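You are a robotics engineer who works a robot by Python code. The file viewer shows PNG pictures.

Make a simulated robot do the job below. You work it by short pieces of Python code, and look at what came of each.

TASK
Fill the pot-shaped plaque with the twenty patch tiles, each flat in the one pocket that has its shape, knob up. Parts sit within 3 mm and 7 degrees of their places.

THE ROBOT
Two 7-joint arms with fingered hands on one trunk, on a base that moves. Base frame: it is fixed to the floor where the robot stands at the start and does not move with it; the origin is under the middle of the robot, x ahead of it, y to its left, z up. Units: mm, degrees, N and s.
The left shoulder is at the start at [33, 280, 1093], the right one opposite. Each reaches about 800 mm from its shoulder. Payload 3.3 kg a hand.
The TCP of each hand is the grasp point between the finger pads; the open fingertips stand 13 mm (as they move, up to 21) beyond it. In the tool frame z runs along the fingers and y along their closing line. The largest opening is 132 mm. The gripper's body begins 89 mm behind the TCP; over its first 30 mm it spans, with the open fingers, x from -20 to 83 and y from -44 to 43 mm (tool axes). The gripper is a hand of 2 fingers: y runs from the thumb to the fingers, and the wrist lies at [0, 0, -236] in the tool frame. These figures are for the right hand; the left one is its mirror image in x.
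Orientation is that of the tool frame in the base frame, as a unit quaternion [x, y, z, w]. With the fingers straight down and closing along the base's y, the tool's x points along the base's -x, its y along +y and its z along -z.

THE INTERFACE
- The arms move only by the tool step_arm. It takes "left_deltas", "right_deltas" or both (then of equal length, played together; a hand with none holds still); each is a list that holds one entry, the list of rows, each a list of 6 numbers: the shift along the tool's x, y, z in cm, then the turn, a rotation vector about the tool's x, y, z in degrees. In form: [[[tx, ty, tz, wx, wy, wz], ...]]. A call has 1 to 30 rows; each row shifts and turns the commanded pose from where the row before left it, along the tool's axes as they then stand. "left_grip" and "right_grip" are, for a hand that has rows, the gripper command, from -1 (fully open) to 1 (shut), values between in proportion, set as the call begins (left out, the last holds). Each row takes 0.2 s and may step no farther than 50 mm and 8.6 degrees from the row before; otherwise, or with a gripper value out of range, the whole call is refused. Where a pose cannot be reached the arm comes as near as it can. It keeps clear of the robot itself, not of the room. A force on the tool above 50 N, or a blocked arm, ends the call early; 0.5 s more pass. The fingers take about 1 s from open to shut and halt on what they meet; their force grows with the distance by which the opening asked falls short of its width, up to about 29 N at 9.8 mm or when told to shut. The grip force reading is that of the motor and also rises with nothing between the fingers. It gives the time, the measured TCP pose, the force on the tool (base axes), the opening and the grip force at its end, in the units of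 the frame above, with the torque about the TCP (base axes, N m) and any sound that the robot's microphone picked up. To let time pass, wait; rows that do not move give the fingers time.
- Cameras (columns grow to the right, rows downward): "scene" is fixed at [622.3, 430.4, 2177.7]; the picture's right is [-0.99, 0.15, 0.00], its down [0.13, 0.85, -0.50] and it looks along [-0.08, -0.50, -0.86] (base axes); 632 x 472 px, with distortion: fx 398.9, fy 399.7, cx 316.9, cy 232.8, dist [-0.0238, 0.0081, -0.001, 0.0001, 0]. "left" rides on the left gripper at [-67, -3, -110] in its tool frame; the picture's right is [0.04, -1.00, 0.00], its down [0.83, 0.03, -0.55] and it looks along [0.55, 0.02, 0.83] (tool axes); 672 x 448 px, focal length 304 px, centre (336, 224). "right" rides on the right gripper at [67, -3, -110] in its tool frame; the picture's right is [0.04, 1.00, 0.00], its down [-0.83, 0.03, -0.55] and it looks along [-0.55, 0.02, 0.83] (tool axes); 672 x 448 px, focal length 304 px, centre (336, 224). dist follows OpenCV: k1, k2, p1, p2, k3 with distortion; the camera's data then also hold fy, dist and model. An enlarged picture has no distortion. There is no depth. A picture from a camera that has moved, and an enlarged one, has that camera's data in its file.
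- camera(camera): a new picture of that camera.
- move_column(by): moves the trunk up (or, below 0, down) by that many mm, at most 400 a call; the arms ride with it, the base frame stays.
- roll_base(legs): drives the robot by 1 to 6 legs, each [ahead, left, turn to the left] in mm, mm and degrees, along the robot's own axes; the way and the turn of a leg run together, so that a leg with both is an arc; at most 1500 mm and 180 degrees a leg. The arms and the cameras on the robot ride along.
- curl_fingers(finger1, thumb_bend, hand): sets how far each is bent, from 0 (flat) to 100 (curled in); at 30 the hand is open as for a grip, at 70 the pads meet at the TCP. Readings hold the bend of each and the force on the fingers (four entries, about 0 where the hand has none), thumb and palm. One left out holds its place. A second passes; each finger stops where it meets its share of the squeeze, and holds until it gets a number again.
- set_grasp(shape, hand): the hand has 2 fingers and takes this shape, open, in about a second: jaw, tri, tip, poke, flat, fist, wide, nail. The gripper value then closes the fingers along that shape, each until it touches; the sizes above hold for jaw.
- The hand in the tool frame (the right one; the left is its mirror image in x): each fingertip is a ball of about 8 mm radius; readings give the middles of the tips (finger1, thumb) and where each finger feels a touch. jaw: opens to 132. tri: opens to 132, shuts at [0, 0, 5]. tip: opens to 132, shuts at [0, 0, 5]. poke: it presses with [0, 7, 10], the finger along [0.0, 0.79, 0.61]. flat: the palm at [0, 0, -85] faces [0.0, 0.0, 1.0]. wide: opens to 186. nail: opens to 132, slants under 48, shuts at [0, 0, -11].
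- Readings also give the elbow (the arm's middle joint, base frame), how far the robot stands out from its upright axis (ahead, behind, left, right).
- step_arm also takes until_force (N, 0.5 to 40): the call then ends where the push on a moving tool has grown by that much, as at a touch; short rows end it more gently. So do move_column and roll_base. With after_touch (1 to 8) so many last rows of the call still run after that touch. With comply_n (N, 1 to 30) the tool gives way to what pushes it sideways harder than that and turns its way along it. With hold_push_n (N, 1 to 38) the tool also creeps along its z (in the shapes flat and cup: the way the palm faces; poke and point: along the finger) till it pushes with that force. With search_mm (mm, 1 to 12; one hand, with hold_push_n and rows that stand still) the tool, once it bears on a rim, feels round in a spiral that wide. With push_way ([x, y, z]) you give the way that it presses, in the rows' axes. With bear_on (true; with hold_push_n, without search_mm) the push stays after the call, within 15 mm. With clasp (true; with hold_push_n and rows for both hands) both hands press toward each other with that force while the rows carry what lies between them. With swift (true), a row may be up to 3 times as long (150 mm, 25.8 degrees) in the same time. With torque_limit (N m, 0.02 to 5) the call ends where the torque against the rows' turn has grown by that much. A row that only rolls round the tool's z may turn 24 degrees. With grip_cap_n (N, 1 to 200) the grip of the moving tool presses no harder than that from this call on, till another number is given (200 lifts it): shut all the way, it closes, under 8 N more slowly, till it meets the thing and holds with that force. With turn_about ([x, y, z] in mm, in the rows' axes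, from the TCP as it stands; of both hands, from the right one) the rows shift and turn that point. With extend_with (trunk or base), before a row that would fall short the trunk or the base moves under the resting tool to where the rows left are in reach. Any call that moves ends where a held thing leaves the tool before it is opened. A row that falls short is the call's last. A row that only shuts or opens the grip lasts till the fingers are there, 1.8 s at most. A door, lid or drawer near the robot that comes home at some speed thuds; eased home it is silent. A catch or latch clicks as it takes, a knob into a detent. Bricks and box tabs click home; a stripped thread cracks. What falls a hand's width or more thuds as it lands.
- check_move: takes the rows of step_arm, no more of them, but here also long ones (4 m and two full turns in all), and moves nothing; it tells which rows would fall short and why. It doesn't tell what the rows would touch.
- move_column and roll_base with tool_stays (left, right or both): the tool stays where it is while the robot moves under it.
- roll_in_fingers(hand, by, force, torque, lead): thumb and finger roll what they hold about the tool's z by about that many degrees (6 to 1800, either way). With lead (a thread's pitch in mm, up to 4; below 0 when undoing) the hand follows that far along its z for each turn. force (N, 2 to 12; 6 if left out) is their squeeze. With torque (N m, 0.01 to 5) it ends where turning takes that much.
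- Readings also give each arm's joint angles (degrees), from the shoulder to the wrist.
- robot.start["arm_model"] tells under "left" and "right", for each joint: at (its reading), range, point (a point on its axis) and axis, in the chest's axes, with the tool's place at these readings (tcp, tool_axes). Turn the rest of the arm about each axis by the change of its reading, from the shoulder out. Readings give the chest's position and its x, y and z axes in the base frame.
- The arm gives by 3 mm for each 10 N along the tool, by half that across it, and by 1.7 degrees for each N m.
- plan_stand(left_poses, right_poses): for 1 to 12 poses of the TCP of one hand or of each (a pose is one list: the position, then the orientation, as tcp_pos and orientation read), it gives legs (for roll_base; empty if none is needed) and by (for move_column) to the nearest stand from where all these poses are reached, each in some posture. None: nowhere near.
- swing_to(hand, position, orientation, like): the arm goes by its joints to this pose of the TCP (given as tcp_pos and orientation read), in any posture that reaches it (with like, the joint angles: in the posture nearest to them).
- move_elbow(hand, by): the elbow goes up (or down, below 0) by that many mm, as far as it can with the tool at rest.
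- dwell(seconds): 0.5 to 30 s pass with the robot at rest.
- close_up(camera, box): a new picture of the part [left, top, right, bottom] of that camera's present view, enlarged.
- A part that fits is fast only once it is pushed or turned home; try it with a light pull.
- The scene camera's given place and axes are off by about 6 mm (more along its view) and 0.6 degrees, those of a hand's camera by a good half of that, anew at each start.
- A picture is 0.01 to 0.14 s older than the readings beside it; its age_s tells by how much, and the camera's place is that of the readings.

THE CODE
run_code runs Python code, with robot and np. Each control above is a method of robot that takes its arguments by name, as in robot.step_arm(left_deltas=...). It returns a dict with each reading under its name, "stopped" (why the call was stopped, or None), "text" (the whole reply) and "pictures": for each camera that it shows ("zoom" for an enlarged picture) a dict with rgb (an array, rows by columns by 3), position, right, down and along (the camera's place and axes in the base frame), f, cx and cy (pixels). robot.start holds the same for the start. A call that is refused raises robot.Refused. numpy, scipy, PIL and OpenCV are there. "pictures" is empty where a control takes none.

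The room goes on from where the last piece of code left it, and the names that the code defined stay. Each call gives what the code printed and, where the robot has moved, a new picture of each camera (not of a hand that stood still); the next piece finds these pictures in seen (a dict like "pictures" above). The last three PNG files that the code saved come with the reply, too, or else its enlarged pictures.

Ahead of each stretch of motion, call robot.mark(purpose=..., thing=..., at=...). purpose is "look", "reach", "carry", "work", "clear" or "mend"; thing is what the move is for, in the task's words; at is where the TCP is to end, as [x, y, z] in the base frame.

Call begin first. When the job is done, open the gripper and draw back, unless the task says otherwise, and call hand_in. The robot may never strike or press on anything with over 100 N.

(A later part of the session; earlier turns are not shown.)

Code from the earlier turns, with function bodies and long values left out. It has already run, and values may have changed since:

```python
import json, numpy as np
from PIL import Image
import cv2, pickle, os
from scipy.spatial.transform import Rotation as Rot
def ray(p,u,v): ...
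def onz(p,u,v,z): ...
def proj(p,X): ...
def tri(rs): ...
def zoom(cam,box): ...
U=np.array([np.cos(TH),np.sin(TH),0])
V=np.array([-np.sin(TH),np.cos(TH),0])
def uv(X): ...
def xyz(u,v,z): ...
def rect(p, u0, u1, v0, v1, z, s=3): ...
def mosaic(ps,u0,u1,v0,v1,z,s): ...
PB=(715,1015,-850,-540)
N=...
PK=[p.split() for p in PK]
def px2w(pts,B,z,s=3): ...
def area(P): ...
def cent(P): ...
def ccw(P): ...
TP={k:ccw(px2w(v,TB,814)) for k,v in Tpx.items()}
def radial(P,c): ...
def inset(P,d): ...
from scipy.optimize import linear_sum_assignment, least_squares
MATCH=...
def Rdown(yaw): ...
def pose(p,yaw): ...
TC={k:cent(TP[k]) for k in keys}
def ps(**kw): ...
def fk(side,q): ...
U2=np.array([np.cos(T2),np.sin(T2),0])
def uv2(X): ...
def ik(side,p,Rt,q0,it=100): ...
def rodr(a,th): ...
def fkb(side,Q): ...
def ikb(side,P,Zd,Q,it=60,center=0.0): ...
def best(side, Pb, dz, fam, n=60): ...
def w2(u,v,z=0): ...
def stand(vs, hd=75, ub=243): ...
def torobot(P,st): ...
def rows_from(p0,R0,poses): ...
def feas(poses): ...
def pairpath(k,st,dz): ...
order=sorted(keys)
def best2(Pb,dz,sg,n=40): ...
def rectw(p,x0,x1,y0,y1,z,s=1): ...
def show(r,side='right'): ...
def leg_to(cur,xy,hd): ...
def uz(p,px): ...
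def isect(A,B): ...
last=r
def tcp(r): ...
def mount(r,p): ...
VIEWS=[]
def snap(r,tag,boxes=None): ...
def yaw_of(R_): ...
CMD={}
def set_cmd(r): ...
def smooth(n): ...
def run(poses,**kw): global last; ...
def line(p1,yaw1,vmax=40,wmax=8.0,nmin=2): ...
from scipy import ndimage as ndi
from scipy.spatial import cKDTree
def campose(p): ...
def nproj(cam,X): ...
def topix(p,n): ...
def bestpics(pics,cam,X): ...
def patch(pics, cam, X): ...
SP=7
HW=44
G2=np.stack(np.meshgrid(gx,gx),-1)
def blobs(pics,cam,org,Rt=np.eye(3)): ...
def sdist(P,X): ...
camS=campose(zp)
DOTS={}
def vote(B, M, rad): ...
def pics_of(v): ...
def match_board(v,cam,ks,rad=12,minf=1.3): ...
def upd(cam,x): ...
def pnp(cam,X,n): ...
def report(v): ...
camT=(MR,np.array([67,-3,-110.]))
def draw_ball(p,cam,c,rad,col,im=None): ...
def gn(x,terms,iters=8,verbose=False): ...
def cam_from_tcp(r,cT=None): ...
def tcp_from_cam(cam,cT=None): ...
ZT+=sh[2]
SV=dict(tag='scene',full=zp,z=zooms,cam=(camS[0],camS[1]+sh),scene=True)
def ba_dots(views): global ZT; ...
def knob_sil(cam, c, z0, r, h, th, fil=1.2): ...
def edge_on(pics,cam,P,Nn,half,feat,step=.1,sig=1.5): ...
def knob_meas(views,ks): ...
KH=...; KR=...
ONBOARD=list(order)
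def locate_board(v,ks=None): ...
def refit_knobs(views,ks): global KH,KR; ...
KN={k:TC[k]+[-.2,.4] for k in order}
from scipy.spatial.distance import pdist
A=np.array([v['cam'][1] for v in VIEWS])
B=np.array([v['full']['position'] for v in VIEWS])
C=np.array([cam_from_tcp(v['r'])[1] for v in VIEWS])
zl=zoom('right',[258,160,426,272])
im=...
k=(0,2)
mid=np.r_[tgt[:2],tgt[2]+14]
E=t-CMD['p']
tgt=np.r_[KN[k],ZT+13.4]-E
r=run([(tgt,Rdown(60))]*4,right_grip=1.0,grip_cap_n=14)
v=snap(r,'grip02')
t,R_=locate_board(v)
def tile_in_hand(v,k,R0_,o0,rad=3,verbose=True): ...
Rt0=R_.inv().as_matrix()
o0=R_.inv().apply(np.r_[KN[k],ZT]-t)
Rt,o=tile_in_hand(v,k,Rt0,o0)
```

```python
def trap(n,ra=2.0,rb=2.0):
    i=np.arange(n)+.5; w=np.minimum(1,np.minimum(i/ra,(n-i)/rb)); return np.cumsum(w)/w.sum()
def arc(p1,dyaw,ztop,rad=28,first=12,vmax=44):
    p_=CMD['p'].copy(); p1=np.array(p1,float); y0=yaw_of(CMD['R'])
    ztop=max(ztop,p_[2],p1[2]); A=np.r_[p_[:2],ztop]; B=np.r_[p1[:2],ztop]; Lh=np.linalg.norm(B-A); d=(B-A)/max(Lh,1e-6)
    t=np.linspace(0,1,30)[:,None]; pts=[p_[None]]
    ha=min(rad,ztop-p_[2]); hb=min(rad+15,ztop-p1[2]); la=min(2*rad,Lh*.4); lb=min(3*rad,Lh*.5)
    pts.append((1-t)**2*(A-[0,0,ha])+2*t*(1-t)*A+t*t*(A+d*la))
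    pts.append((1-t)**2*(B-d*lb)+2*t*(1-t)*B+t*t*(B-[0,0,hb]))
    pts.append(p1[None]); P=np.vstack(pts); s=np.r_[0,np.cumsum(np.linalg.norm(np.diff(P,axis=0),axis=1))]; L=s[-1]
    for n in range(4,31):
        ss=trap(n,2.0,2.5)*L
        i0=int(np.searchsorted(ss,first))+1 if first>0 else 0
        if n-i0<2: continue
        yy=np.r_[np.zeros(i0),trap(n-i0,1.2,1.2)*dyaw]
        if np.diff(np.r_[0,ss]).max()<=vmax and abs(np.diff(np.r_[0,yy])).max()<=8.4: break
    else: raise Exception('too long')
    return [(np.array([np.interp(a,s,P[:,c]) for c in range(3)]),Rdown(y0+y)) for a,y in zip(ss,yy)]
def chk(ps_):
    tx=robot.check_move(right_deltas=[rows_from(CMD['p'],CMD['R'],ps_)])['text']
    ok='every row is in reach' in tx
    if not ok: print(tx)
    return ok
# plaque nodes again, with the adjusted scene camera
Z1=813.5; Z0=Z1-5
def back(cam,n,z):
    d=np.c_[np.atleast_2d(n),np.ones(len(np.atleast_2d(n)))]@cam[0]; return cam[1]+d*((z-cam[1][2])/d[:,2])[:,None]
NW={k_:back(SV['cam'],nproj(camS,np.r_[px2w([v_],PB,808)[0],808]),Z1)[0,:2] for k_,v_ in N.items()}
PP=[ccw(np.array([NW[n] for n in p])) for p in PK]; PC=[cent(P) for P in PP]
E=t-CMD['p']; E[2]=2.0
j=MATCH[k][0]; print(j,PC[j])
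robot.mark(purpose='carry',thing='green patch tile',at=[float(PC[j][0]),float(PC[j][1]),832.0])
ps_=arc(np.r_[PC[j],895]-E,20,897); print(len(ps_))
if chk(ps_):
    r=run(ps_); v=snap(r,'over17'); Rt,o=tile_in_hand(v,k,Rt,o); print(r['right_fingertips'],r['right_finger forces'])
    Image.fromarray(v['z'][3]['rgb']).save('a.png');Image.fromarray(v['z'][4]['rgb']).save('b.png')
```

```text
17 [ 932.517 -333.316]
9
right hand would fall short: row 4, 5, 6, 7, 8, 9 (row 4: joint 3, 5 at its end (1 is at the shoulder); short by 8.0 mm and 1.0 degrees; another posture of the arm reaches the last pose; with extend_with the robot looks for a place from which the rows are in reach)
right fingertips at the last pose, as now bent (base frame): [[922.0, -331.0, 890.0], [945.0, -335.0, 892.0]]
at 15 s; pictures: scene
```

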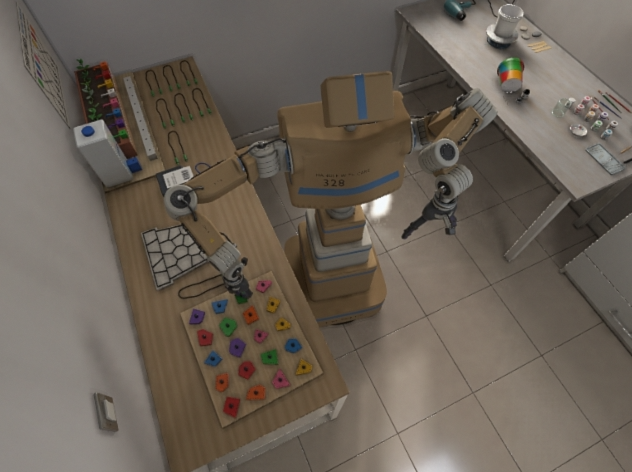

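```python
for zt,ze in [(880,880),(874,874),(870,865)]:
    ps_=arc(np.r_[PC[j],ze]-E,20,zt-E[2]); print(zt,len(ps_),chk(ps_))
print(np.array([p[0] for p in ps_]))
```

```text
right hand would fall short: row 4, 5, 6, 7, 8, 9 (row 4: joint 3, 5 at its end (1 is at the shoulder); short by 7.0 mm and 0.0 degrees; another posture of the arm reaches the last pose; with extend_with the robot looks for a place from which the rows are in reach)
right fingertips at the last pose, as now bent (base frame): [[922.0, -331.0, 875.0], [945.0, -335.0, 876.0]]
880 9 False
right hand would fall short: row 4, 5, 6, 7, 8, 9 (row 4: joint 5 at its end (1 is at the shoulder); short by 7.0 mm and 1.0 degrees; another posture of the arm reaches the last pose; with extend_with the robot looks for a place from which the rows are in reach)
right fingertips at the last pose, as now bent (base frame): [[922.0, -331.0, 869.0], [945.0, -335.0, 870.0]]
874 9 False
right hand would fall short: row 4, 5, 6, 7, 8, 9 (row 4: joint 5 at its end (1 is at the shoulder); short by 7.0 mm and 1.0 degrees; another posture of the arm reaches the last pose; with extend_with the robot looks for a place from which the rows are in reach)
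right fingertips at the last pose, as now bent (base frame): [[923.0, -331.0, 860.0], [945.0, -335.0, 861.0]]
870 9 False
[[ 807.826 -130.213  840.153]
 [ 816.237 -143.902  861.949]
 [ 836.015 -176.092  867.981]
 [ 856.169 -208.895  868.   ]
 [ 876.324 -241.697  868.   ]
 [ 896.478 -274.499  867.952]
 [ 916.627 -307.293  867.19 ]
 [ 928.681 -326.912  865.467]
 [ 932.352 -332.887  863.   ]]
at 15 s; pictures: scene
```

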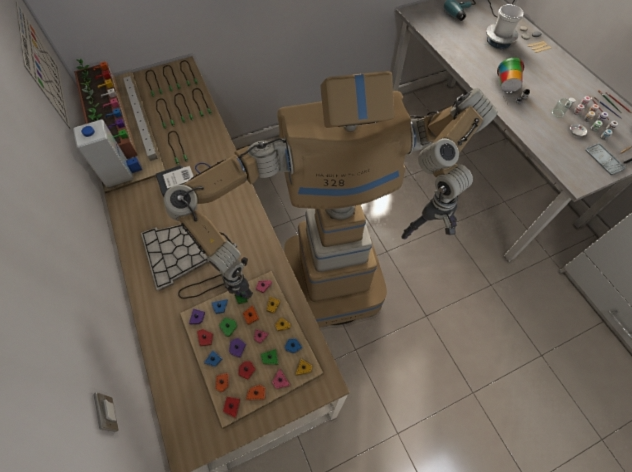

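```python
def chk2(ps_):
    tx=robot.check_move(right_deltas=[rows_from(CMD['p'],CMD['R'],ps_)])['text']
    return 'ok' if 'every row is in reach' in tx else tx.split('\n')[0][28:150]
for vm in (30,20,12):
    ps_=arc(np.r_[PC[j],865]-E,20,870,vmax=vm); print(vm,len(ps_),chk2(ps_))
p_=CMD['p']
print('long',chk2([(p_+[0,0,38],Rdown(60)),(np.r_[PC[j],865],Rdown(80))]))
for bl in (20,40,70):
    ps_=arc(np.r_[PC[j],865]-E,20,870,vmax=40); n=len(ps_)
    ps_=[(q+U2*bl*np.sin(np.pi*i/(n-1))**2,R_) for i,(q,R_) in enumerate(ps_)]
    print('bulge',bl,chk2(ps_))
for jj in (0,4,10,13,19):
    ps_=arc(np.r_[PC[jj],865]-E,20,870); print(jj,len(ps_),chk2(ps_))
print(last['chest position'],last['chest axes'],last['right_elbow'])
```

```text
30 12  row 6, 7, 8, 9, 10, 11 (row 6: joint 3, 5 at its end (1 is at the shoulder); short by 26.0 mm and 2.0 degrees; another po
20 16  row 7, 8, 9, 10, 11, 12, 13, 14, 15 (row 7: joint 5 at its end (1 is at the shoulder); short by 6.0 mm and 0.0 degrees; a
12 25  row 11, 12, 13, 14, 15, 16, 17, 18, 19, 20, 21, 22, 23, 24 (row 11: joint 5 at its end (1 is at the shoulder); short by 8
long  row 2 (row 2: joint 5 at its end (1 is at the shoulder); short by 149.0 mm and 13.0 degrees; another posture of the arm r
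bulge 20  row 4, 5, 6, 7, 8, 9 (row 4: joint 3, 5 at its end (1 is at the shoulder); short by 9.0 mm and 1.0 degrees; another postu
bulge 40  row 4, 5, 6, 7, 8 (row 4: joint 3, 5 at its end (1 is at the shoulder); short by 12.0 mm and 1.0 degrees; another posture
bulge 70  row 4, 5, 6, 7, 8, 9 (row 4: joint 3, 5 at its end (1 is at the shoulder); short by 16.0 mm and 1.0 degrees; another post
0 10  row 5, 6, 7, 8, 9, 10 (row 5: joint 3, 5 at its end (1 is at the shoulder); short by 20.0 mm and 1.0 degrees; another pos
4 14  row 4, 5, 6, 7, 8, 9, 10, 11, 12, 13, 14 (row 4: joint 5 at its end (1 is at the shoulder); short by 7.0 mm and 0.0 degre
10 10  row 4, 5, 6, 7, 8, 9, 10 (row 4: joint 5 at its end (1 is at the shoulder); short by 17.0 mm and 1.0 degrees; another pos
13 9  row 4, 5, 6, 7, 8, 9 (row 4: joint 5 at its end (1 is at the shoulder); short by 4.0 mm and 0.0 degrees; another posture 
19 11  row 4, 5, 6, 7, 8, 9, 10, 11 (row 4: joint 5 at its end (1 is at the shoulder); short by 20.0 mm and 1.0 degrees; another
[384.4, -461.6, 1204.8] [[-0.0649, 0.9975, -0.0262], [-0.9979, -0.0649, 0.0017], [0.0, 0.0263, 0.9997]] [911.1, -281.6, 1221.2]
at 15 s; pictures: scene
```

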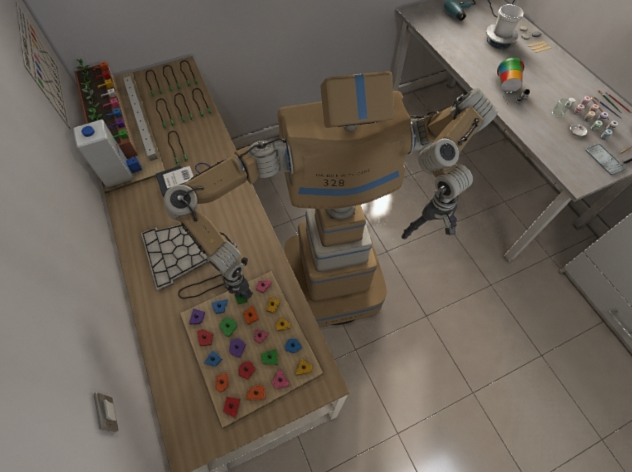

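```python
def virt(seq,dz,shift=np.zeros(3),verbose=False):
    # long-row check of a sequence of world points, as if the trunk were dz higher and the base shifted
    return chk2([(np.array(P,float)-[0,0,dz]-shift,Rdown(70)) for P in seq])
def pairseq(k,zc=868):
    a=KN[k];b=PC[MATCH[k][0]]
    return [[*a,zc],[*a,831],[*a,zc],[*b,zc],[*b,827],[*b,zc],[*a,zc]]
for dz in (20,30,40,55):
    o=[virt(pairseq(k_),dz)=='ok' for k_ in order]
    print(dz,' '.join(''.join('#' if x else '.' for x in o[i*4:i*4+4]) for i in range(5)))
```

```text
20 #### #### .### ...# ....
30 #### #### .### ...# ....
40 #### #### .### ...# ....
55 #### #### .### ...# ....
at 15 s; pictures: scene
```

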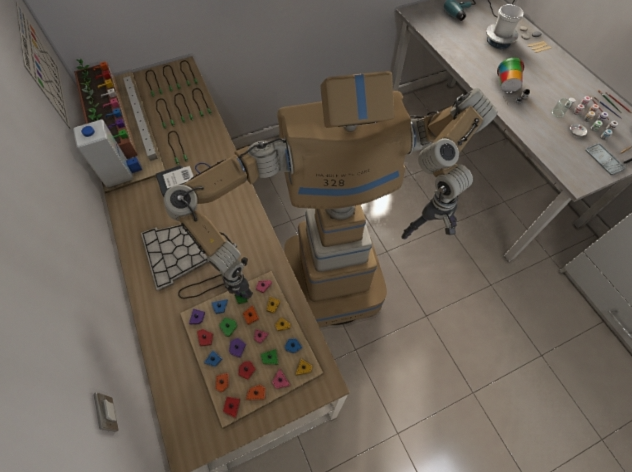

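```python
zb=last['right_tcp_pos'][2]
r=robot.move_column(by=40); last=r; show(r)
CMD['p']=CMD['p']+[0,0,40]; print(np.array(r['right_tcp_pos'])-CMD['p'])
ps_=arc(np.r_[PC[j],878]-E,20,878-E[2],first=0); print(len(ps_))
if chk(ps_):
    r=run(ps_); v=snap(r,'over17'); Rt,o=tile_in_hand(v,k,Rt,o); print(r['right_fingertips'],r['right_finger forces'])
    Image.fromarray(v['z'][3]['rgb']).save('a.png');Image.fromarray(v['z'][5]['rgb']).save('b.png')
```

```text
t 15.8 stop None pos [808.3, -129.5, 872.2] q [-0.501, 0.865, -0.001, -0.002] F [-0.5, -0.3, -0.3] open 8.6 grip 14.1
   J [74.4, 71.1, -83.8, 107.2, -82.5, -7.8, 68.9] base [386.3, -470.4, 93.4] chest [385.8, -461.9, 1241.6]
[0.476 0.709 1.672]
8
t 17.9 stop None pos [ 932.9 -331.2  878.2] err [0.548 1.687 2.2  ] rot [-0.03 -0.32  0.02] F [-0.2, 0.1, 0.7] open 8.6 grip 13.7 J [62.8, 116.6, -93.5, 122.6, -59.0, -4.9, 18.0]
{'right_touch': [[-0.6, 6.0, 4.4], [0.1, -6.7, 3.8]], "right joints allow a turn about the tool's z of": [150.0, -190.0]}
Traceback (most recent call last):
  File "code35", line 7, in <module>
    r=run(ps_); v=snap(r,'over17'); Rt,o=tile_in_hand(v,k,Rt,o); print(r['right_fingertips'],r['right_finger forces'])
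                                         ~~~~~~~~~~~~^^^^^^^^^^
  File "code30", line 10, in tile_in_hand
    B,im,F=blobs(pics_of(v),camT,o,Rt)
           ~~~~~^^^^^^^^^^^^^^^^^^^^^^
  File "code22", line 26, in blobs
    X=np.array(org)+G2@Rt[:,:2].T
      ~~~~~~~~~~~~~^~~~~~~~~~~~~~
ValueError: operands could not be broadcast together with shapes (20,) (616,616,3)
at 18 s; pictures: scene, right, left, 335_zoom.png, 336_zoom.png, 337_zoom.png
```

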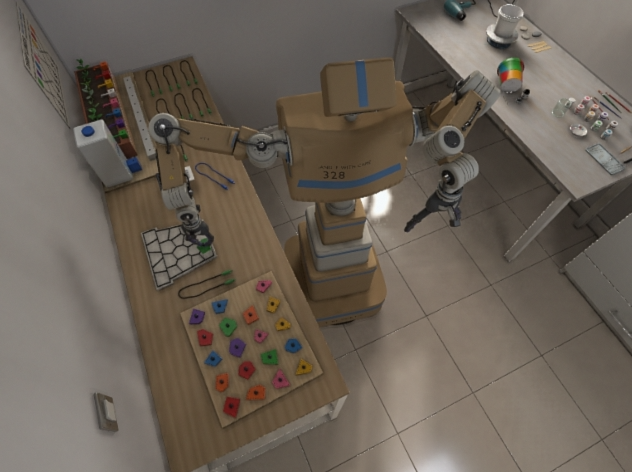

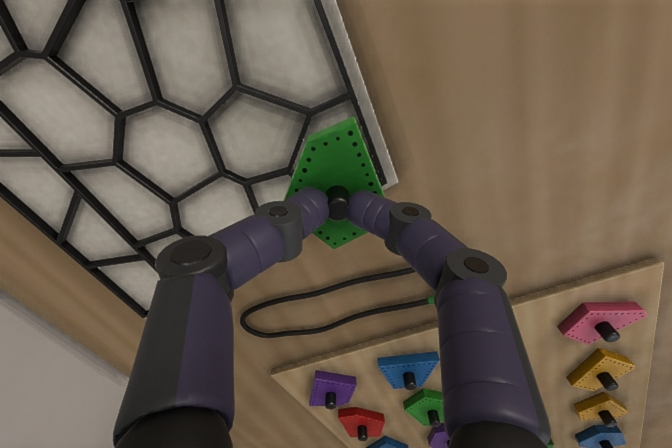

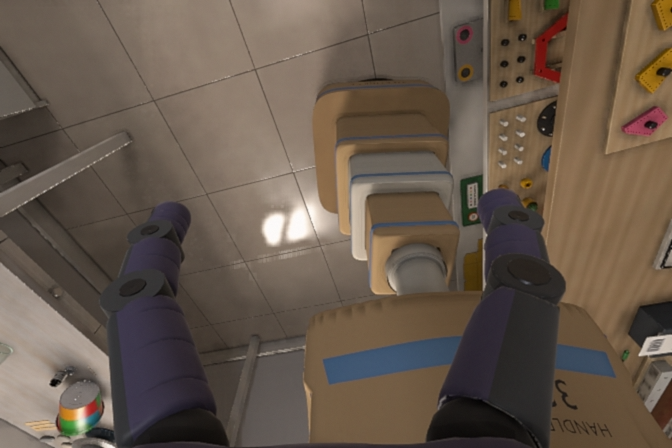

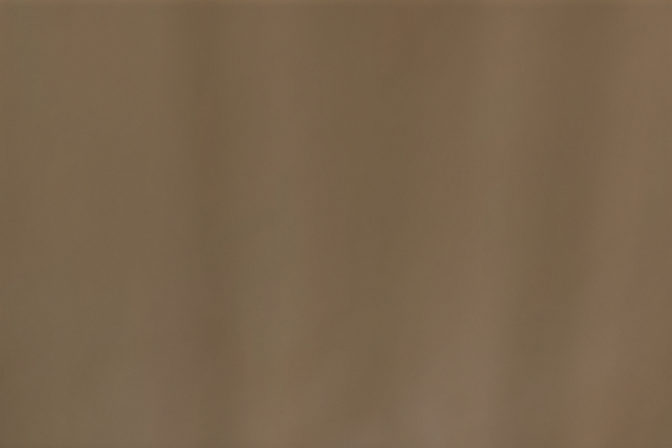

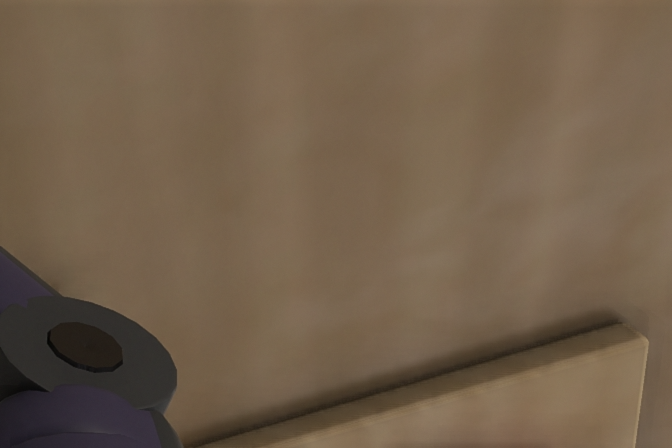

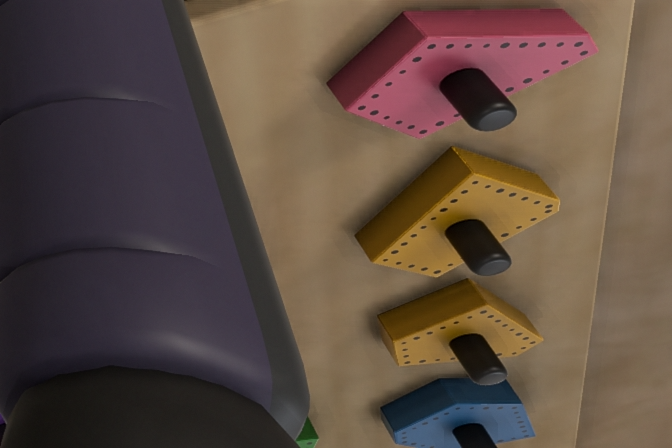

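```python
v=VIEWS[-1]; _,Rt,org,_,_=VIEWS[-2]['hand']; Rt,org=tile_in_hand(v,(0,2),Rt,org)
RIBS=[tuple(s.split('-')) for s in 'TL-TR TR-BR BR-BL BL-TL L0-L1 L1-R1 R0-R1 a0-a1 b0-b1 c0-c1 d0-d1 e-B f-D g-G A-B B-C C-D D-E E-F F-G G-H C-K I-J J-K K-L L-M E-M M-N N-O F-O O-P J-R Q-R R-S S-T L-T T-U U-V N-V V-W S-X U-Y'.split()]
NODES=list(NW)
def segd(p,a,b):
    t=np.clip((p-a)@(b-a)/((b-a)@(b-a)),0,1); return np.linalg.norm(a+t*(b-a)-p)
PE=[]   # per pocket: list of (nodeA,nodeB) of the rib line, pocket on the left
for pk in PK:
    if area(np.array([NW[n] for n in pk]))<0: pk=pk[::-1]
    ed=[]
    for n1,n2 in zip(pk,pk[1:]+pk[:1]):
        a1,b1=min(RIBS,key=lambda rb:segd(NW[n1],NW[rb[0]],NW[rb[1]])+segd(NW[n2],NW[rb[0]],NW[rb[1]]))
        if (NW[b1]-NW[a1])@(NW[n2]-NW[n1])<0: a1,b1=b1,a1
        ed.append((a1,b1))
    PE.append(ed)
def halfplanes(j):
    A=np.array([NW[a] for a,b in PE[j]]);B=np.array([NW[b] for a,b in PE[j]]); e=B-A; e/=np.linalg.norm(e,axis=1)[:,None]
    n=np.c_[-e[:,1],e[:,0]]; return n,(n*A).sum(1)   # inside: n.x>h
def poly(n,h): return np.array([np.linalg.solve(np.array([n[i-1],n[i]]),[h[i-1],h[i]]) for i in range(len(n))])
PL=dict(w0=1.5,w1=1.5,z0=Z0,z1=Z1)
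FILLED={}
def plaque_meas(v,cam,half=1.5,step_mm=2.0,pockets=None):
    C=cam[1]; z0,z1=PL['z0'],PL['z1']; s=(C[2]-z0)/(C[2]-z1); Ps=[];Ns=[];meta=[]
    for j in (pockets if pockets is not None else range(20)):
        if j in v.get('filled',()): continue
        n,h=halfplanes(j); hb=h+PL['w0']; ht=n@C[:2]+(h+PL['w1']-n@C[:2])*s
        top=ht>hb; hv=np.maximum(hb,ht); Q=poly(n,hv)
        for i in range(len(n)):
            e=np.array([n[i][1],-n[i][0]]); a1=Q[i]; L=(Q[(i+1)%len(n)]-a1)@e
            if L<5 or abs(ht[i]-hb[i])<.15: continue
            P=a1+np.arange(2.0,L-1.9,step_mm)[:,None]*e
            for p1 in P:
                d=np.delete(n@(p1+n[i]*half)-hv,i).min()
                if d<half*.7+.3: continue
                Ps.append(p1);Ns.append(n[i]);meta.append((NODES.index(PE[j][i][0]),NODES.index(PE[j][i][1]),int(top[i]),j))
    if not Ps: return None
    P=np.c_[np.array(Ps),np.full(len(Ps),z0)];Nn=np.c_[np.array(Ns),np.zeros(len(Ps))];meta=np.array(meta)
    dist=np.linalg.norm(P-C,axis=1); keep=(C[2]-z0)/dist>.45
    P,Nn,meta,dist=P[keep],Nn[keep],meta[keep],dist[keep]
    if len(P)==0: return None
    off,st_,val,ok,im=edge_on(pics_of(v),cam,P,Nn,half+1.0,lambda im:im.mean(-1),step=.08,sig=2.0)
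    S=np.arange(val.shape[1])*.08-(half+1.0); ar=np.arange(len(P))
    il=np.clip(np.round((off-.75+half+1)/.08).astype(int),0,len(S)-1); ih=np.clip(np.round((off+.75+half+1)/.08).astype(int),0,len(S)-1)
    lo,hi=val[ar,il],val[ar,ih]; cl=im[ar,il]; chh=im[ar,ih]
    ok&=(abs(off)<half)&(hi>55)&(lo<.62*hi)&(np.ptp(chh,axis=1)<.2*hi)&(cl[:,2]-cl[:,1]<6)&(np.ptp(cl,axis=1)<14)
    X=P+Nn*off[:,None]
    return dict(n=nproj(cam,X[ok]),meta=meta[ok],off=off[ok],X=X[ok],dist=dist[ok])
def edge_res(Rc,C,n,A,B,z,w):
    d=np.einsum('ni,nij->nj',np.c_[n,np.ones(len(n))],Rc) if Rc.ndim==3 else np.c_[n,np.ones(len(n))]@Rc
    X=C[...,:2]+d[:,:2]*((z-C[...,2])/d[:,2])[:,None]; e=B-A; e=e/np.linalg.norm(e,axis=1)[:,None]
    return (X-A)[:,1]*e[:,0]-(X-A)[:,0]*e[:,1]-w
def pl_res(cam,m):
    NA=np.array([NW[n] for n in NODES]); top=m['meta'][:,2]>0
    return edge_res(cam[0],cam[1],m['n'],NA[m['meta'][:,0]],NA[m['meta'][:,1]],np.where(top,PL['z1'],PL['z0']),np.where(top,PL['w1'],PL['w0']))
def draw_meas(v,cam,m,name,scale=2):
    B=(730,1020,-850,-540); s=3.5
    uu=B[1]-(np.arange(int((B[1]-B[0])*s))+.5)/s; vv=B[3]-(np.arange(int((B[3]-B[2])*s))+.5)/s
    X=uu[:,None,None]*U+vv[None,:,None]*V+np.array([0,0,PL['z0']])
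    im,F=patch(pics_of(v),cam,X); im=im.astype(np.uint8).copy()
    px=lambda P:(int((B[3]-np.r_[P[:2],0]@V)*s),int((B[1]-np.r_[P[:2],0]@U)*s))
    if m is not None:
        for P,t_ in zip(m['X'],m['meta'][:,2]): cv2.circle(im,px(P),2,(255,0,0) if t_ else (0,255,255),-1)
    sc=(cam[1][2]-PL['z0'])/(cam[1][2]-PL['z1'])
    for a1,b1 in RIBS: cv2.line(im,px(cam[1][:2]+(NW[a1]-cam[1][:2])*sc),px(cam[1][:2]+(NW[b1]-cam[1][:2])*sc),(255,255,0),1)
    Image.fromarray(im).save(name)
m=plaque_meas(SV,SV['cam']); print(len(m['n']),[ (m['off'][m['meta'][:,2]==t_].mean(),m['off'][m['meta'][:,2]==t_].std()) for t_ in (0,1)]); draw_meas(SV,SV['cam'],m,'a.png'); SV['pl']=m
cam=cam_from_tcp(v['r']); m=plaque_meas(v,cam); draw_meas(v,cam,m,'b.png')
Image.fromarray(v['z'][0]['rgb']).save('c.png')
```

```text
in hand: n 14 / 23 rms 0.06 origin [ 0.17  0.34 14.  ] turn [ 0.85 -0.05 -0.46] normal [ 0.003  0.014 -1.   ]
1462 [(np.float64(0.1833130403033815), np.float64(0.4732882054361515)), (np.float64(0.0007888266673400408), np.float64(0.4679259310733978))]
at 18 s; pictures: a.png, b.png, c.png
```

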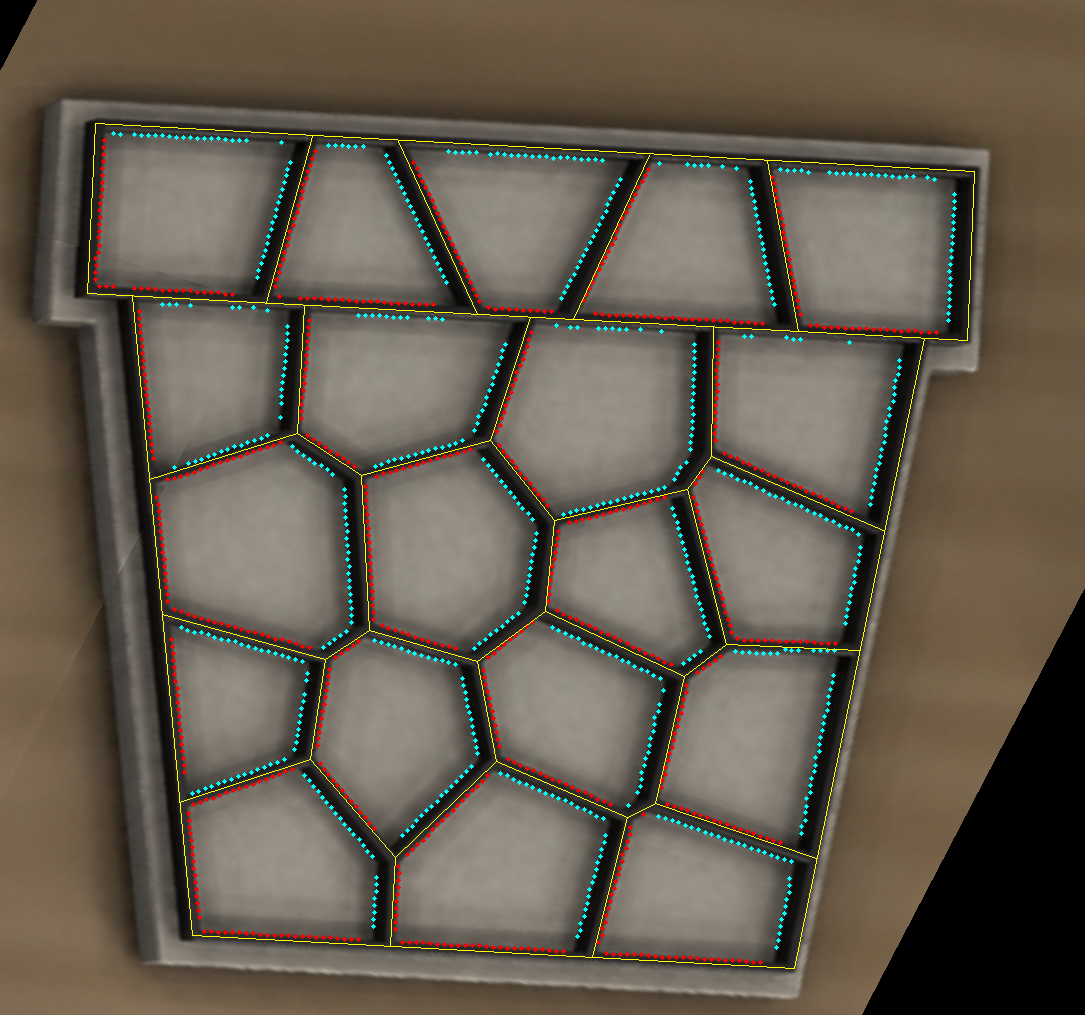

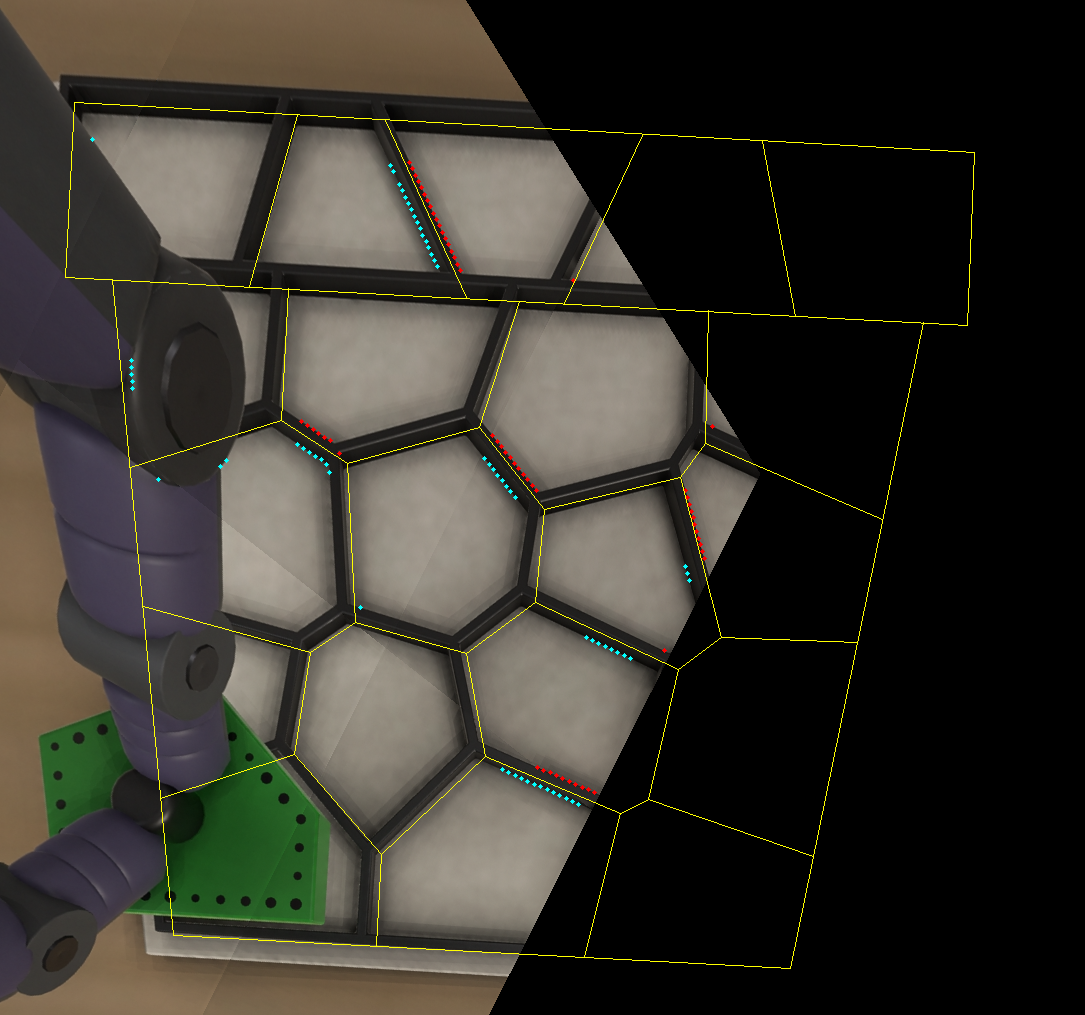

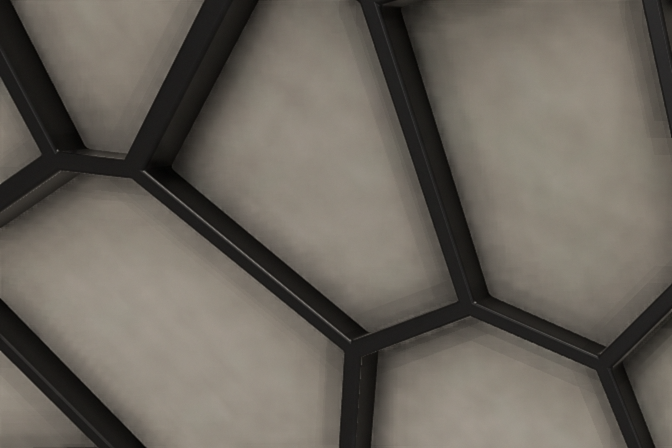

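```python
def plaque_meas(v,cam,half=1.5,step_mm=2.0,pockets=None):
    C=cam[1]; z0,z1=PL['z0'],PL['z1']; s=(C[2]-z0)/(C[2]-z1); Ps=[];Ns=[];meta=[]
    for j in (pockets if pockets is not None else range(20)):
        if j in v.get('filled',()): continue
        n,h=halfplanes(j); hb=h+PL['w0']; ht=n@C[:2]+(h+PL['w1']-n@C[:2])*s
        top=ht>hb; hv=np.maximum(hb,ht); Q=poly(n,hv)
        for i in range(len(n)):
            e=np.array([n[i][1],-n[i][0]]); a1=Q[i]; L=(Q[(i+1)%len(n)]-a1)@e
            if L<5 or abs(ht[i]-hb[i])<.1: continue
            P=a1+np.arange(2.0,L-1.9,step_mm)[:,None]*e
            for p1 in P:
                d=np.delete(n@(p1+n[i]*half)-hv,i).min()
                if d<half*.7+.3: continue
                if not top[i] and (C[:2]-p1)@n[i]/np.linalg.norm(C-np.r_[p1,z0])<.3: continue
                Ps.append(p1);Ns.append(n[i]);meta.append((NODES.index(PE[j][i][0]),NODES.index(PE[j][i][1]),int(top[i]),j))
    if not Ps: return None
    P=np.c_[np.array(Ps),np.full(len(Ps),z0)];Nn=np.c_[np.array(Ns),np.zeros(len(Ps))];meta=np.array(meta)
    dist=np.linalg.norm(P-C,axis=1); keep=(C[2]-z0)/dist>.45
    # leave out what placed tiles or the held tile hide
    for j in v.get('filled',()):
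        n,h=halfplanes(j)
        for zz,mg in ((z1+5.5,.6),(z1+2,.6)):
            X=C[:2]+(P[:,:2]-C[:2])*(C[2]-zz)/(C[2]-z0); keep&=(X@n.T-h).min(1)<mg
    if 'hand' in v:
        k,Rt,o=v['hand'][:3]; Pk=np.c_[TP[k]-KN[k],np.zeros(len(TP[k]))]
        H=nproj(camT,np.vstack([o+Pk@Rt.T,o+(Pk-[0,0,10])@Rt.T])); H=ccw(cv2.convexHull(H.astype(np.float32))[:,0].astype(float))
        keep&=sdist(H,nproj(cam,P)).min(1)<-.014
    P,Nn,meta,dist=P[keep],Nn[keep],meta[keep],dist[keep]
    if len(P)==0: return None
    off,st_,val,ok,im=edge_on(pics_of(v),cam,P,Nn,half+1.0,lambda im:im.mean(-1),step=.08,sig=2.0)
    nS=val.shape[1]; ar=np.arange(len(P))
    il=np.clip(np.round((off-.75+half+1)/.08).astype(int),0,nS-1); ih=np.clip(np.round((off+.75+half+1)/.08).astype(int),0,nS-1)
    lo,hi=val[ar,il],val[ar,ih]; cl=im[ar,il]; chh=im[ar,ih]
    ok&=(abs(off)<half)&(hi>55)&(lo<.62*hi)&(np.ptp(chh,axis=1)<.22*hi)&(cl[:,2]-cl[:,1]<6)&(np.ptp(cl,axis=1)<14)
    X=P+Nn*off[:,None]
    return dict(n=nproj(cam,X[ok]),meta=meta[ok],off=off[ok],X=X[ok],dist=dist[ok])
def coarse(v,cam,rad=7):
    P=np.vstack([NW[a]+np.linspace(0,1,max(3,int(np.linalg.norm(NW[b]-NW[a])/3)))[:,None]*(NW[b]-NW[a]) for a,b in RIBS]); P=np.c_[P,np.full(len(P),PL['z1']-1.5)]
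    g=np.arange(-rad,rad+.1,.5); D=np.stack(np.meshgrid(g,g,[0]),-1).reshape(-1,3)
    im,F=patch(pics_of(v),cam,P[None]+D[:,None]); ok=(F>0).all(0)
    sc=np.minimum(im.max(-1),110)[:,ok].mean(1); sc=ndi.gaussian_filter(sc.reshape(len(g),len(g)),1.5).ravel()
    return cam[0],cam[1]-D[sc.argmin()]
def match_board(v,cam,ks,rad=12,minel=.3):
    obs=[]
    for k in ks:
        org=np.r_[KN[k],ZT]; Y=(org-cam[1])@cam[0].T
        if Y[2]<30 or abs(Y[0]/Y[2])>1.2 or abs(Y[1]/Y[2])>.85: continue
        if (cam[1][2]-ZT)/np.linalg.norm(org-cam[1])<minel: continue
        B,im,F=blobs(pics_of(v),cam,org)
        M=DOTS[k]-KN[k]; t,c=vote(B,M,rad)
        if c<max(7,0.5*min(len(M),len(B))): continue
        d,j=cKDTree(M+t).query(B)
        for b1,d1,j1 in zip(B,d,j):
            if d1<1.1: obs.append((k,j1,nproj(cam,np.r_[b1+KN[k],ZT])))
    return obs
def ba(views,iters=8,mountfit=True):
    global ZT,camT
    off={};x=[]
    for k in order: off[k]=len(x); x+=list(DOTS[k].ravel())
    nd=len(x); iz=len(x); x.append(ZT); ip=len(x); x+=[PL['z0'],PL['z1'],PL['w0'],PL['w1']]
    inn=len(x); x+=list(np.array([NW[n] for n in NODES]).ravel()); im_=len(x); x+=[0,0,0,0,0,0]; ic=len(x)
    for v in views: x+=[0,0,0,*v['cam'][1]]
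    x=np.array(x,float); R0s=np.array([v['cam'][0] for v in views]); sc=np.array([bool(v.get('scene')) for v in views]); x0=x.copy()
    vi=np.concatenate([[i]*len(v.get('obs',[])) for i,v in enumerate(views)]).astype(int)
    di=np.array([off[k]+2*j for v in views for k,j,n in v.get('obs',[])]); nn=np.array([n for v in views for k,j,n in v.get('obs',[])])
    fw=np.where(sc,2393.,913.)/0.2
    def f1(L):
        D=Rot.from_rotvec(-L[:,:3]).apply(L[:,6:9]-L[:,3:6]); Y=np.einsum('nij,nj->ni',R0s[vi],D)
        return (Y[:,:2]/Y[:,2:]-nn)*fw[vi,None]
    terms=[(np.c_[ic+6*vi[:,None]+np.arange(6),di,di+1,np.full(len(di),iz)],f1,2.5)]
    pv=[(i,v['pl']) for i,v in enumerate(views) if v.get('pl') is not None]
    ei=np.concatenate([[i]*len(m['n']) for i,m in pv]).astype(int); en=np.vstack([m['n'] for i,m in pv]); em=np.vstack([m['meta'] for i,m in pv])
    d0=np.einsum('ni,nij->nj',np.c_[en,np.ones(len(en))],R0s[ei]); es=np.where(sc[ei],.3,.06+np.concatenate([m['dist'] for i,m in pv])*.0005)*np.where(em[:,2]>0,1,1.5)
    def f3(L):
        d=Rot.from_rotvec(L[:,:3]).apply(d0); X=L[:,3:5]+d[:,:2]*((L[:,10]-L[:,5])/d[:,2])[:,None]
        A=L[:,6:8];e=L[:,8:10]-A;e=e/np.linalg.norm(e,axis=1)[:,None]
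        return (((X-A)[:,1]*e[:,0]-(X-A)[:,0]*e[:,1]-L[:,11]-L[:,12]*sc[ei])/es)[:,None]
    x=np.r_[x,PL.get('sb',0.)]; isb=len(x)-1
    terms.append((np.c_[ic+6*ei[:,None]+np.arange(6),inn+2*em[:,0],inn+2*em[:,0]+1,inn+2*em[:,1],inn+2*em[:,1]+1,ip+em[:,2],ip+2+em[:,2],np.full(len(ei),isb)],f3,2.0))
    pri=[campose(v['full']) if v.get('scene') else cam_from_tcp(v['r'],CAMT0) for v in views]
    PR=np.array([p[0] for p in pri]);PCs=np.array([p[1] for p in pri]); sg=np.where(sc[:,None],[.012]*3+[7]*3,[.002]*3+[1.2]*3)
    RT=np.array([np.eye(3) if v.get('scene') else tcp(v['r'])[1].as_matrix() for v in views])*(~sc)[:,None,None]
    def f2(L):
        Rw=Rot.from_rotvec(L[:,:3])*Rot.from_matrix(R0s.transpose(0,2,1))*Rot.from_matrix(PR)
        return np.c_[Rw.as_rotvec()-np.einsum('nij,nj->ni',RT,L[:,6:9]),L[:,3:6]-PCs-np.einsum('nij,nj->ni',RT,L[:,9:12])]/sg
    terms.append((np.c_[ic+6*np.arange(len(views))[:,None]+np.arange(6),np.tile(im_+np.arange(6),(len(views),1))],f2,None))
    terms.append((np.arange(im_,im_+6)[None],lambda L:L/np.array([.004]*3+[.5]*3),None))
    terms.append((np.arange(nd)[:,None],lambda L:(L-x0[:nd,None])/300,None))
    terms.append((np.arange(inn,im_)[:,None],lambda L:(L-x0[inn:im_,None])/100,None))
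    # T junctions lie on their border lines
    TJ=[(n,a,b) for a,b,ns in [('TL','TR','a0 b0 c0 d0'),('BR','BL','a1 b1 c1 d1 e f g L0 R0'),('L0','L1','A I Q'),('R0','R1','H P W'),('L1','R1','X Y')] for n in ns.split()]
    ti=np.array([[inn+2*NODES.index(q)+c for q in t for c in (0,1)] for t in TJ])
    def f4(L):
        e=L[:,4:6]-L[:,2:4];e=e/np.linalg.norm(e,axis=1)[:,None];D=L[:,:2]-L[:,2:4]; return (D[:,1]*e[:,0]-D[:,0]*e[:,1])[:,None]/.1
    terms.append((ti,f4,None)); terms.append((np.array([[ip+2,ip+3,isb]]),lambda L:np.c_[(L[:,0]-L[:,1])/.3,L[:,2]/.3],None))
    x=gn(x,terms,iters,verbose=True)
    for k in order:
        new=x[off[k]:off[k]+DOTS[k].size].reshape(-1,2); A=np.c_[DOTS[k]-KN[k],np.ones(len(new))]; M=np.linalg.lstsq(A,new,rcond=None)[0]
        TP[k]=np.c_[TP[k]-KN[k],np.ones(len(TP[k]))]@M; KN[k]=M[2]; DOTS[k]=new; TC[k]=cent(TP[k])
    ZT=x[iz]; PL.update(z0=x[ip],z1=x[ip+1],w0=x[ip+2],w1=x[ip+3],sb=x[isb])
    for i,n in enumerate(NODES): NW[n]=x[inn+2*i:inn+2*i+2].copy()
    for j in range(20): PP[j]=poly(*halfplanes(j)); PC[j]=cent(PP[j])
    for i,v in enumerate(views):
        L=x[ic+6*i:ic+6*i+6]; v['cam']=(R0s[i]@Rot.from_rotvec(-L[:3]).as_matrix(),L[3:].copy())
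    print('ZT %.2f'%ZT,{a:round(b,2) for a,b in PL.items()},'mount',np.degrees(x[im_:im_+3]).round(2),x[im_+3:im_+6].round(2),'pitch %.2f'%(np.linalg.norm(KN[0,0]-KN[0,3])/3),'rim %.2f'%np.linalg.norm(NW['TL']-NW['TR']))
    ba.mount=x[im_:im_+6].copy()
CAMT0=camT
v=VIEWS[-1]; cam=coarse(v,cam_from_tcp(v['r'])); print(cam[1]-cam_from_tcp(v['r'])[1]); v['cam']=cam; v['obs']=[]
SV['pl']=plaque_meas(SV,SV['cam'])
v['pl']=plaque_meas(v,cam,2.0); print(len(v['pl']['n']))
ba([SV]+VIEWS)
v['obs']=match_board(v,v['cam'],ONBOARD,rad=10); print(len(v['obs']),set(q[0] for q in v['obs']))
for it in range(2):
    SV['pl']=plaque_meas(SV,SV['cam'],1.0); v['pl']=plaque_meas(v,v['cam'],1.0); ba([SV]+VIEWS)
for vv in VIEWS: report(vv)
draw_meas(v,v['cam'],v['pl'],'a.png')
```

```text
[-0.5 -4.   0. ]
359
gn it 6 [(1591, 0.2), (1531, 0.3), (8, 0.61), (1, 0.33), (1096, 0.01), (88, 0.03), (21, 0.0), (1, 0.17)]
ZT 819.04 {'w0': np.float64(1.4), 'w1': np.float64(1.36), 'z0': np.float64(811.04), 'z1': np.float64(816.69), 'sb': np.float64(-0.03)} mount [ 0.03 -0.02 -0.5 ] [ 0.29 -0.15  0.03] pitch 85.72 rim 248.84
137 {(0, 1), (0, 0), (1, 1), (0, 3), (2, 3), (1, 0), (1, 3)}
gn it 4 [(1728, 0.21), (1740, 0.24), (8, 0.7), (1, 0.24), (1096, 0.0), (88, 0.0), (21, 0.0), (1, 0.21)]
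ZT 819.29 {'w0': np.float64(1.43), 'w1': np.float64(1.37), 'z0': np.float64(810.38), 'z1': np.float64(815.97), 'sb': np.float64(-0.03)} mount [ 0.02 -0.02 -0.51] [ 0.29 -0.12  0.03] pitch 85.68 rim 248.86
gn it 2 [(1728, 0.21), (1736, 0.26), (8, 0.7), (1, 0.24), (1096, 0.0), (88, 0.0), (21, 0.0), (1, 0.22)]
ZT 819.29 {'w0': np.float64(1.43), 'w1': np.float64(1.37), 'z0': np.float64(810.39), 'z1': np.float64(815.97), 'sb': np.float64(-0.03)} mount [ 0.02 -0.02 -0.51] [ 0.29 -0.12  0.03] pitch 85.68 rim 248.65
start dC [-0.593 -3.379  0.288] drot [-0.051  0.057  0.541] mount [  67.211   -2.379 -109.054]
stand dC [ 1.235 -1.715 -0.393] drot [-0.074 -0.067  0.582] mount [  65.827   -5.006 -109.924]
a1 dC [-0.172 -2.034  0.931] drot [ 0.062 -0.034  0.416] mount [  67.504   -3.099 -109.977]
hover02 dC [-1.678 -0.82   0.362] drot [-0.063  0.001  0.52 ] mount [  69.051   -2.305 -110.529]
down02 dC [-0.603 -2.513  0.897] drot [-0.076  0.023  0.428] mount [  67.778   -3.287 -110.597]
grip02 dC [-1.312 -2.078 -0.656] drot [ 0.003 -0.031  0.484] mount [  68.143   -2.774 -110.129]
over17 dC [-0.383 -0.504 -0.175] drot [-0.111 -0.103  0.602] mount [  67.245   -3.64  -109.44 ]
at 18 s; pictures: a.png
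```

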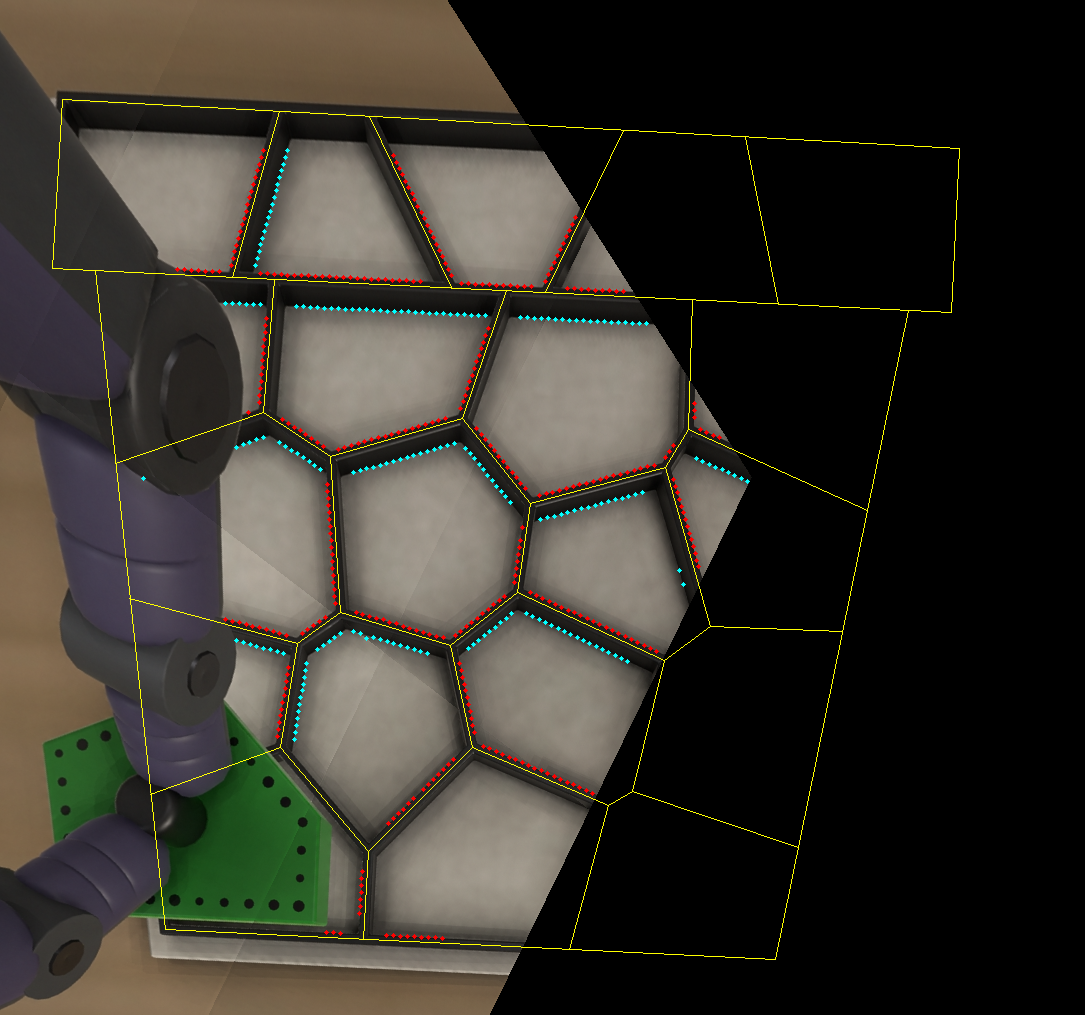

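```python
def R2(a): c,s=np.cos(a),np.sin(a); return np.array([[c,-s],[s,c]])
GOAL={}
def fit_goals(verbose=True,ks=None):
    for k in (ks or order):
        j,a0=MATCH[k]; n,h=halfplanes(j); M=DOTS[k]-KN[k]
        x0=np.r_[np.radians(a0),PC[j],5.7]
        def f(x):
            D=(M@R2(x[0]).T+x[1:3])@n.T-h; return D.min(1)-x[3]
        s=least_squares(f,x0,loss='soft_l1',f_scale=.1); x=s.x
        s2=least_squares(lambda x_:f(np.r_[x_,INS]),x[:3],loss='soft_l1',f_scale=.1)
        GOAL[k]=(s2.x[0],s2.x[1:3].copy())
        if verbose: print(k,j,'ang %.1f'%np.degrees(x[0]),'knob-centroid',(s2.x[1:3]-PC[j]).round(2),'inset %.2f'%x[3],'rms %.3f max %.2f'%(np.sqrt(np.mean(s.fun**2)),abs(s.fun).max()))
INS=5.7
fit_goals()
# tile outline against its dots, and thickness
vv=[q for q in VIEWS if q['tag']=='hover02'][0]
ims=[]
for k in [(0,2),(1,3)]:
    j=MATCH[k][0]; n,h=halfplanes(j); a,c=GOAL[k]
    im,F=patch(pics_of(vv),vv['cam'],np.concatenate([G2+KN[k],np.full(G2.shape[:2]+(1,),ZT)],-1)); im=(255*(im/255.)**.6).astype(np.uint8)
    C=vv['cam'][1]
    for d,zz,col in [(2.5,ZT,(0,255,255)),(2.5,ZT-9,(255,0,255))]:
        Q=(poly(n,h+d)-c)@R2(a)+KN[k]; Q=C[:2]+(Q-C[:2])*(C[2]-ZT)/(C[2]-zz)
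        cv2.polylines(im,[(((Q-KN[k]+HW)*SP-.5)*16).astype(np.int32)],True,col,1,cv2.LINE_AA,4)
    ims.append(im)
Image.fromarray(np.hstack(ims)).save('a.png')
```

```text
(0, 0) 16 ang -66.5 knob-centroid [-0.07  0.09] inset 5.64 rms 0.089 max 0.15
(0, 1) 3 ang -77.8 knob-centroid [0.7  0.17] inset 5.48 rms 0.771 max 1.83
(0, 2) 17 ang 20.3 knob-centroid [-0.03 -0.02] inset 5.53 rms 0.053 max 0.13
(0, 3) 12 ang -139.7 knob-centroid [0.02 0.03] inset 5.53 rms 0.038 max 0.07
(1, 0) 18 ang -173.8 knob-centroid [-0.03  0.05] inset 5.57 rms 0.027 max 0.08
(1, 1) 9 ang 155.1 knob-centroid [ 0.05 -0.02] inset 5.61 rms 0.032 max 0.12
(1, 2) 4 ang 176.4 knob-centroid [-0.14  0.69] inset 4.53 rms 0.700 max 1.68
(1, 3) 19 ang -146.1 knob-centroid [-0.   0.1] inset 5.46 rms 0.072 max 0.20
(2, 0) 5 ang 153.7 knob-centroid [-0.07 -0.01] inset 5.64 rms 0.068 max 0.15
(2, 1) 7 ang -136.3 knob-centroid [0.01 0.05] inset 5.58 rms 0.017 max 0.04
(2, 2) 13 ang -127.0 knob-centroid [-0.07  0.05] inset 5.56 rms 0.026 max 0.06
(2, 3) 11 ang 79.2 knob-centroid [-0.02 -0.03] inset 5.58 rms 0.021 max 0.05
(3, 0) 15 ang -0.5 knob-centroid [-0.02  0.05] inset 5.59 rms 0.021 max 0.05
(3, 1) 10 ang -23.1 knob-centroid [-0.04  0.05] inset 5.59 rms 0.034 max 0.08
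(3, 2) 8 ang 95.1 knob-centroid [-0.01  0.02] inset 5.60 rms 0.045 max 0.11
(3, 3) 14 ang 35.6 knob-centroid [ 0.01 -0.03] inset 5.58 rms 0.022 max 0.05
(4, 0) 0 ang -145.9 knob-centroid [0.23 0.08] inset 5.08 rms 0.302 max 0.66
(4, 1) 6 ang -67.6 knob-centroid [-0.19  0.11] inset 5.49 rms 0.058 max 0.12
(4, 2) 2 ang 170.1 knob-centroid [-0.06 -0.13] inset 5.04 rms 0.288 max 0.73
(4, 3) 1 ang -137.0 knob-centroid [0.41 0.15] inset 5.53 rms 0.536 max 1.46
at 18 s; pictures: a.png
```

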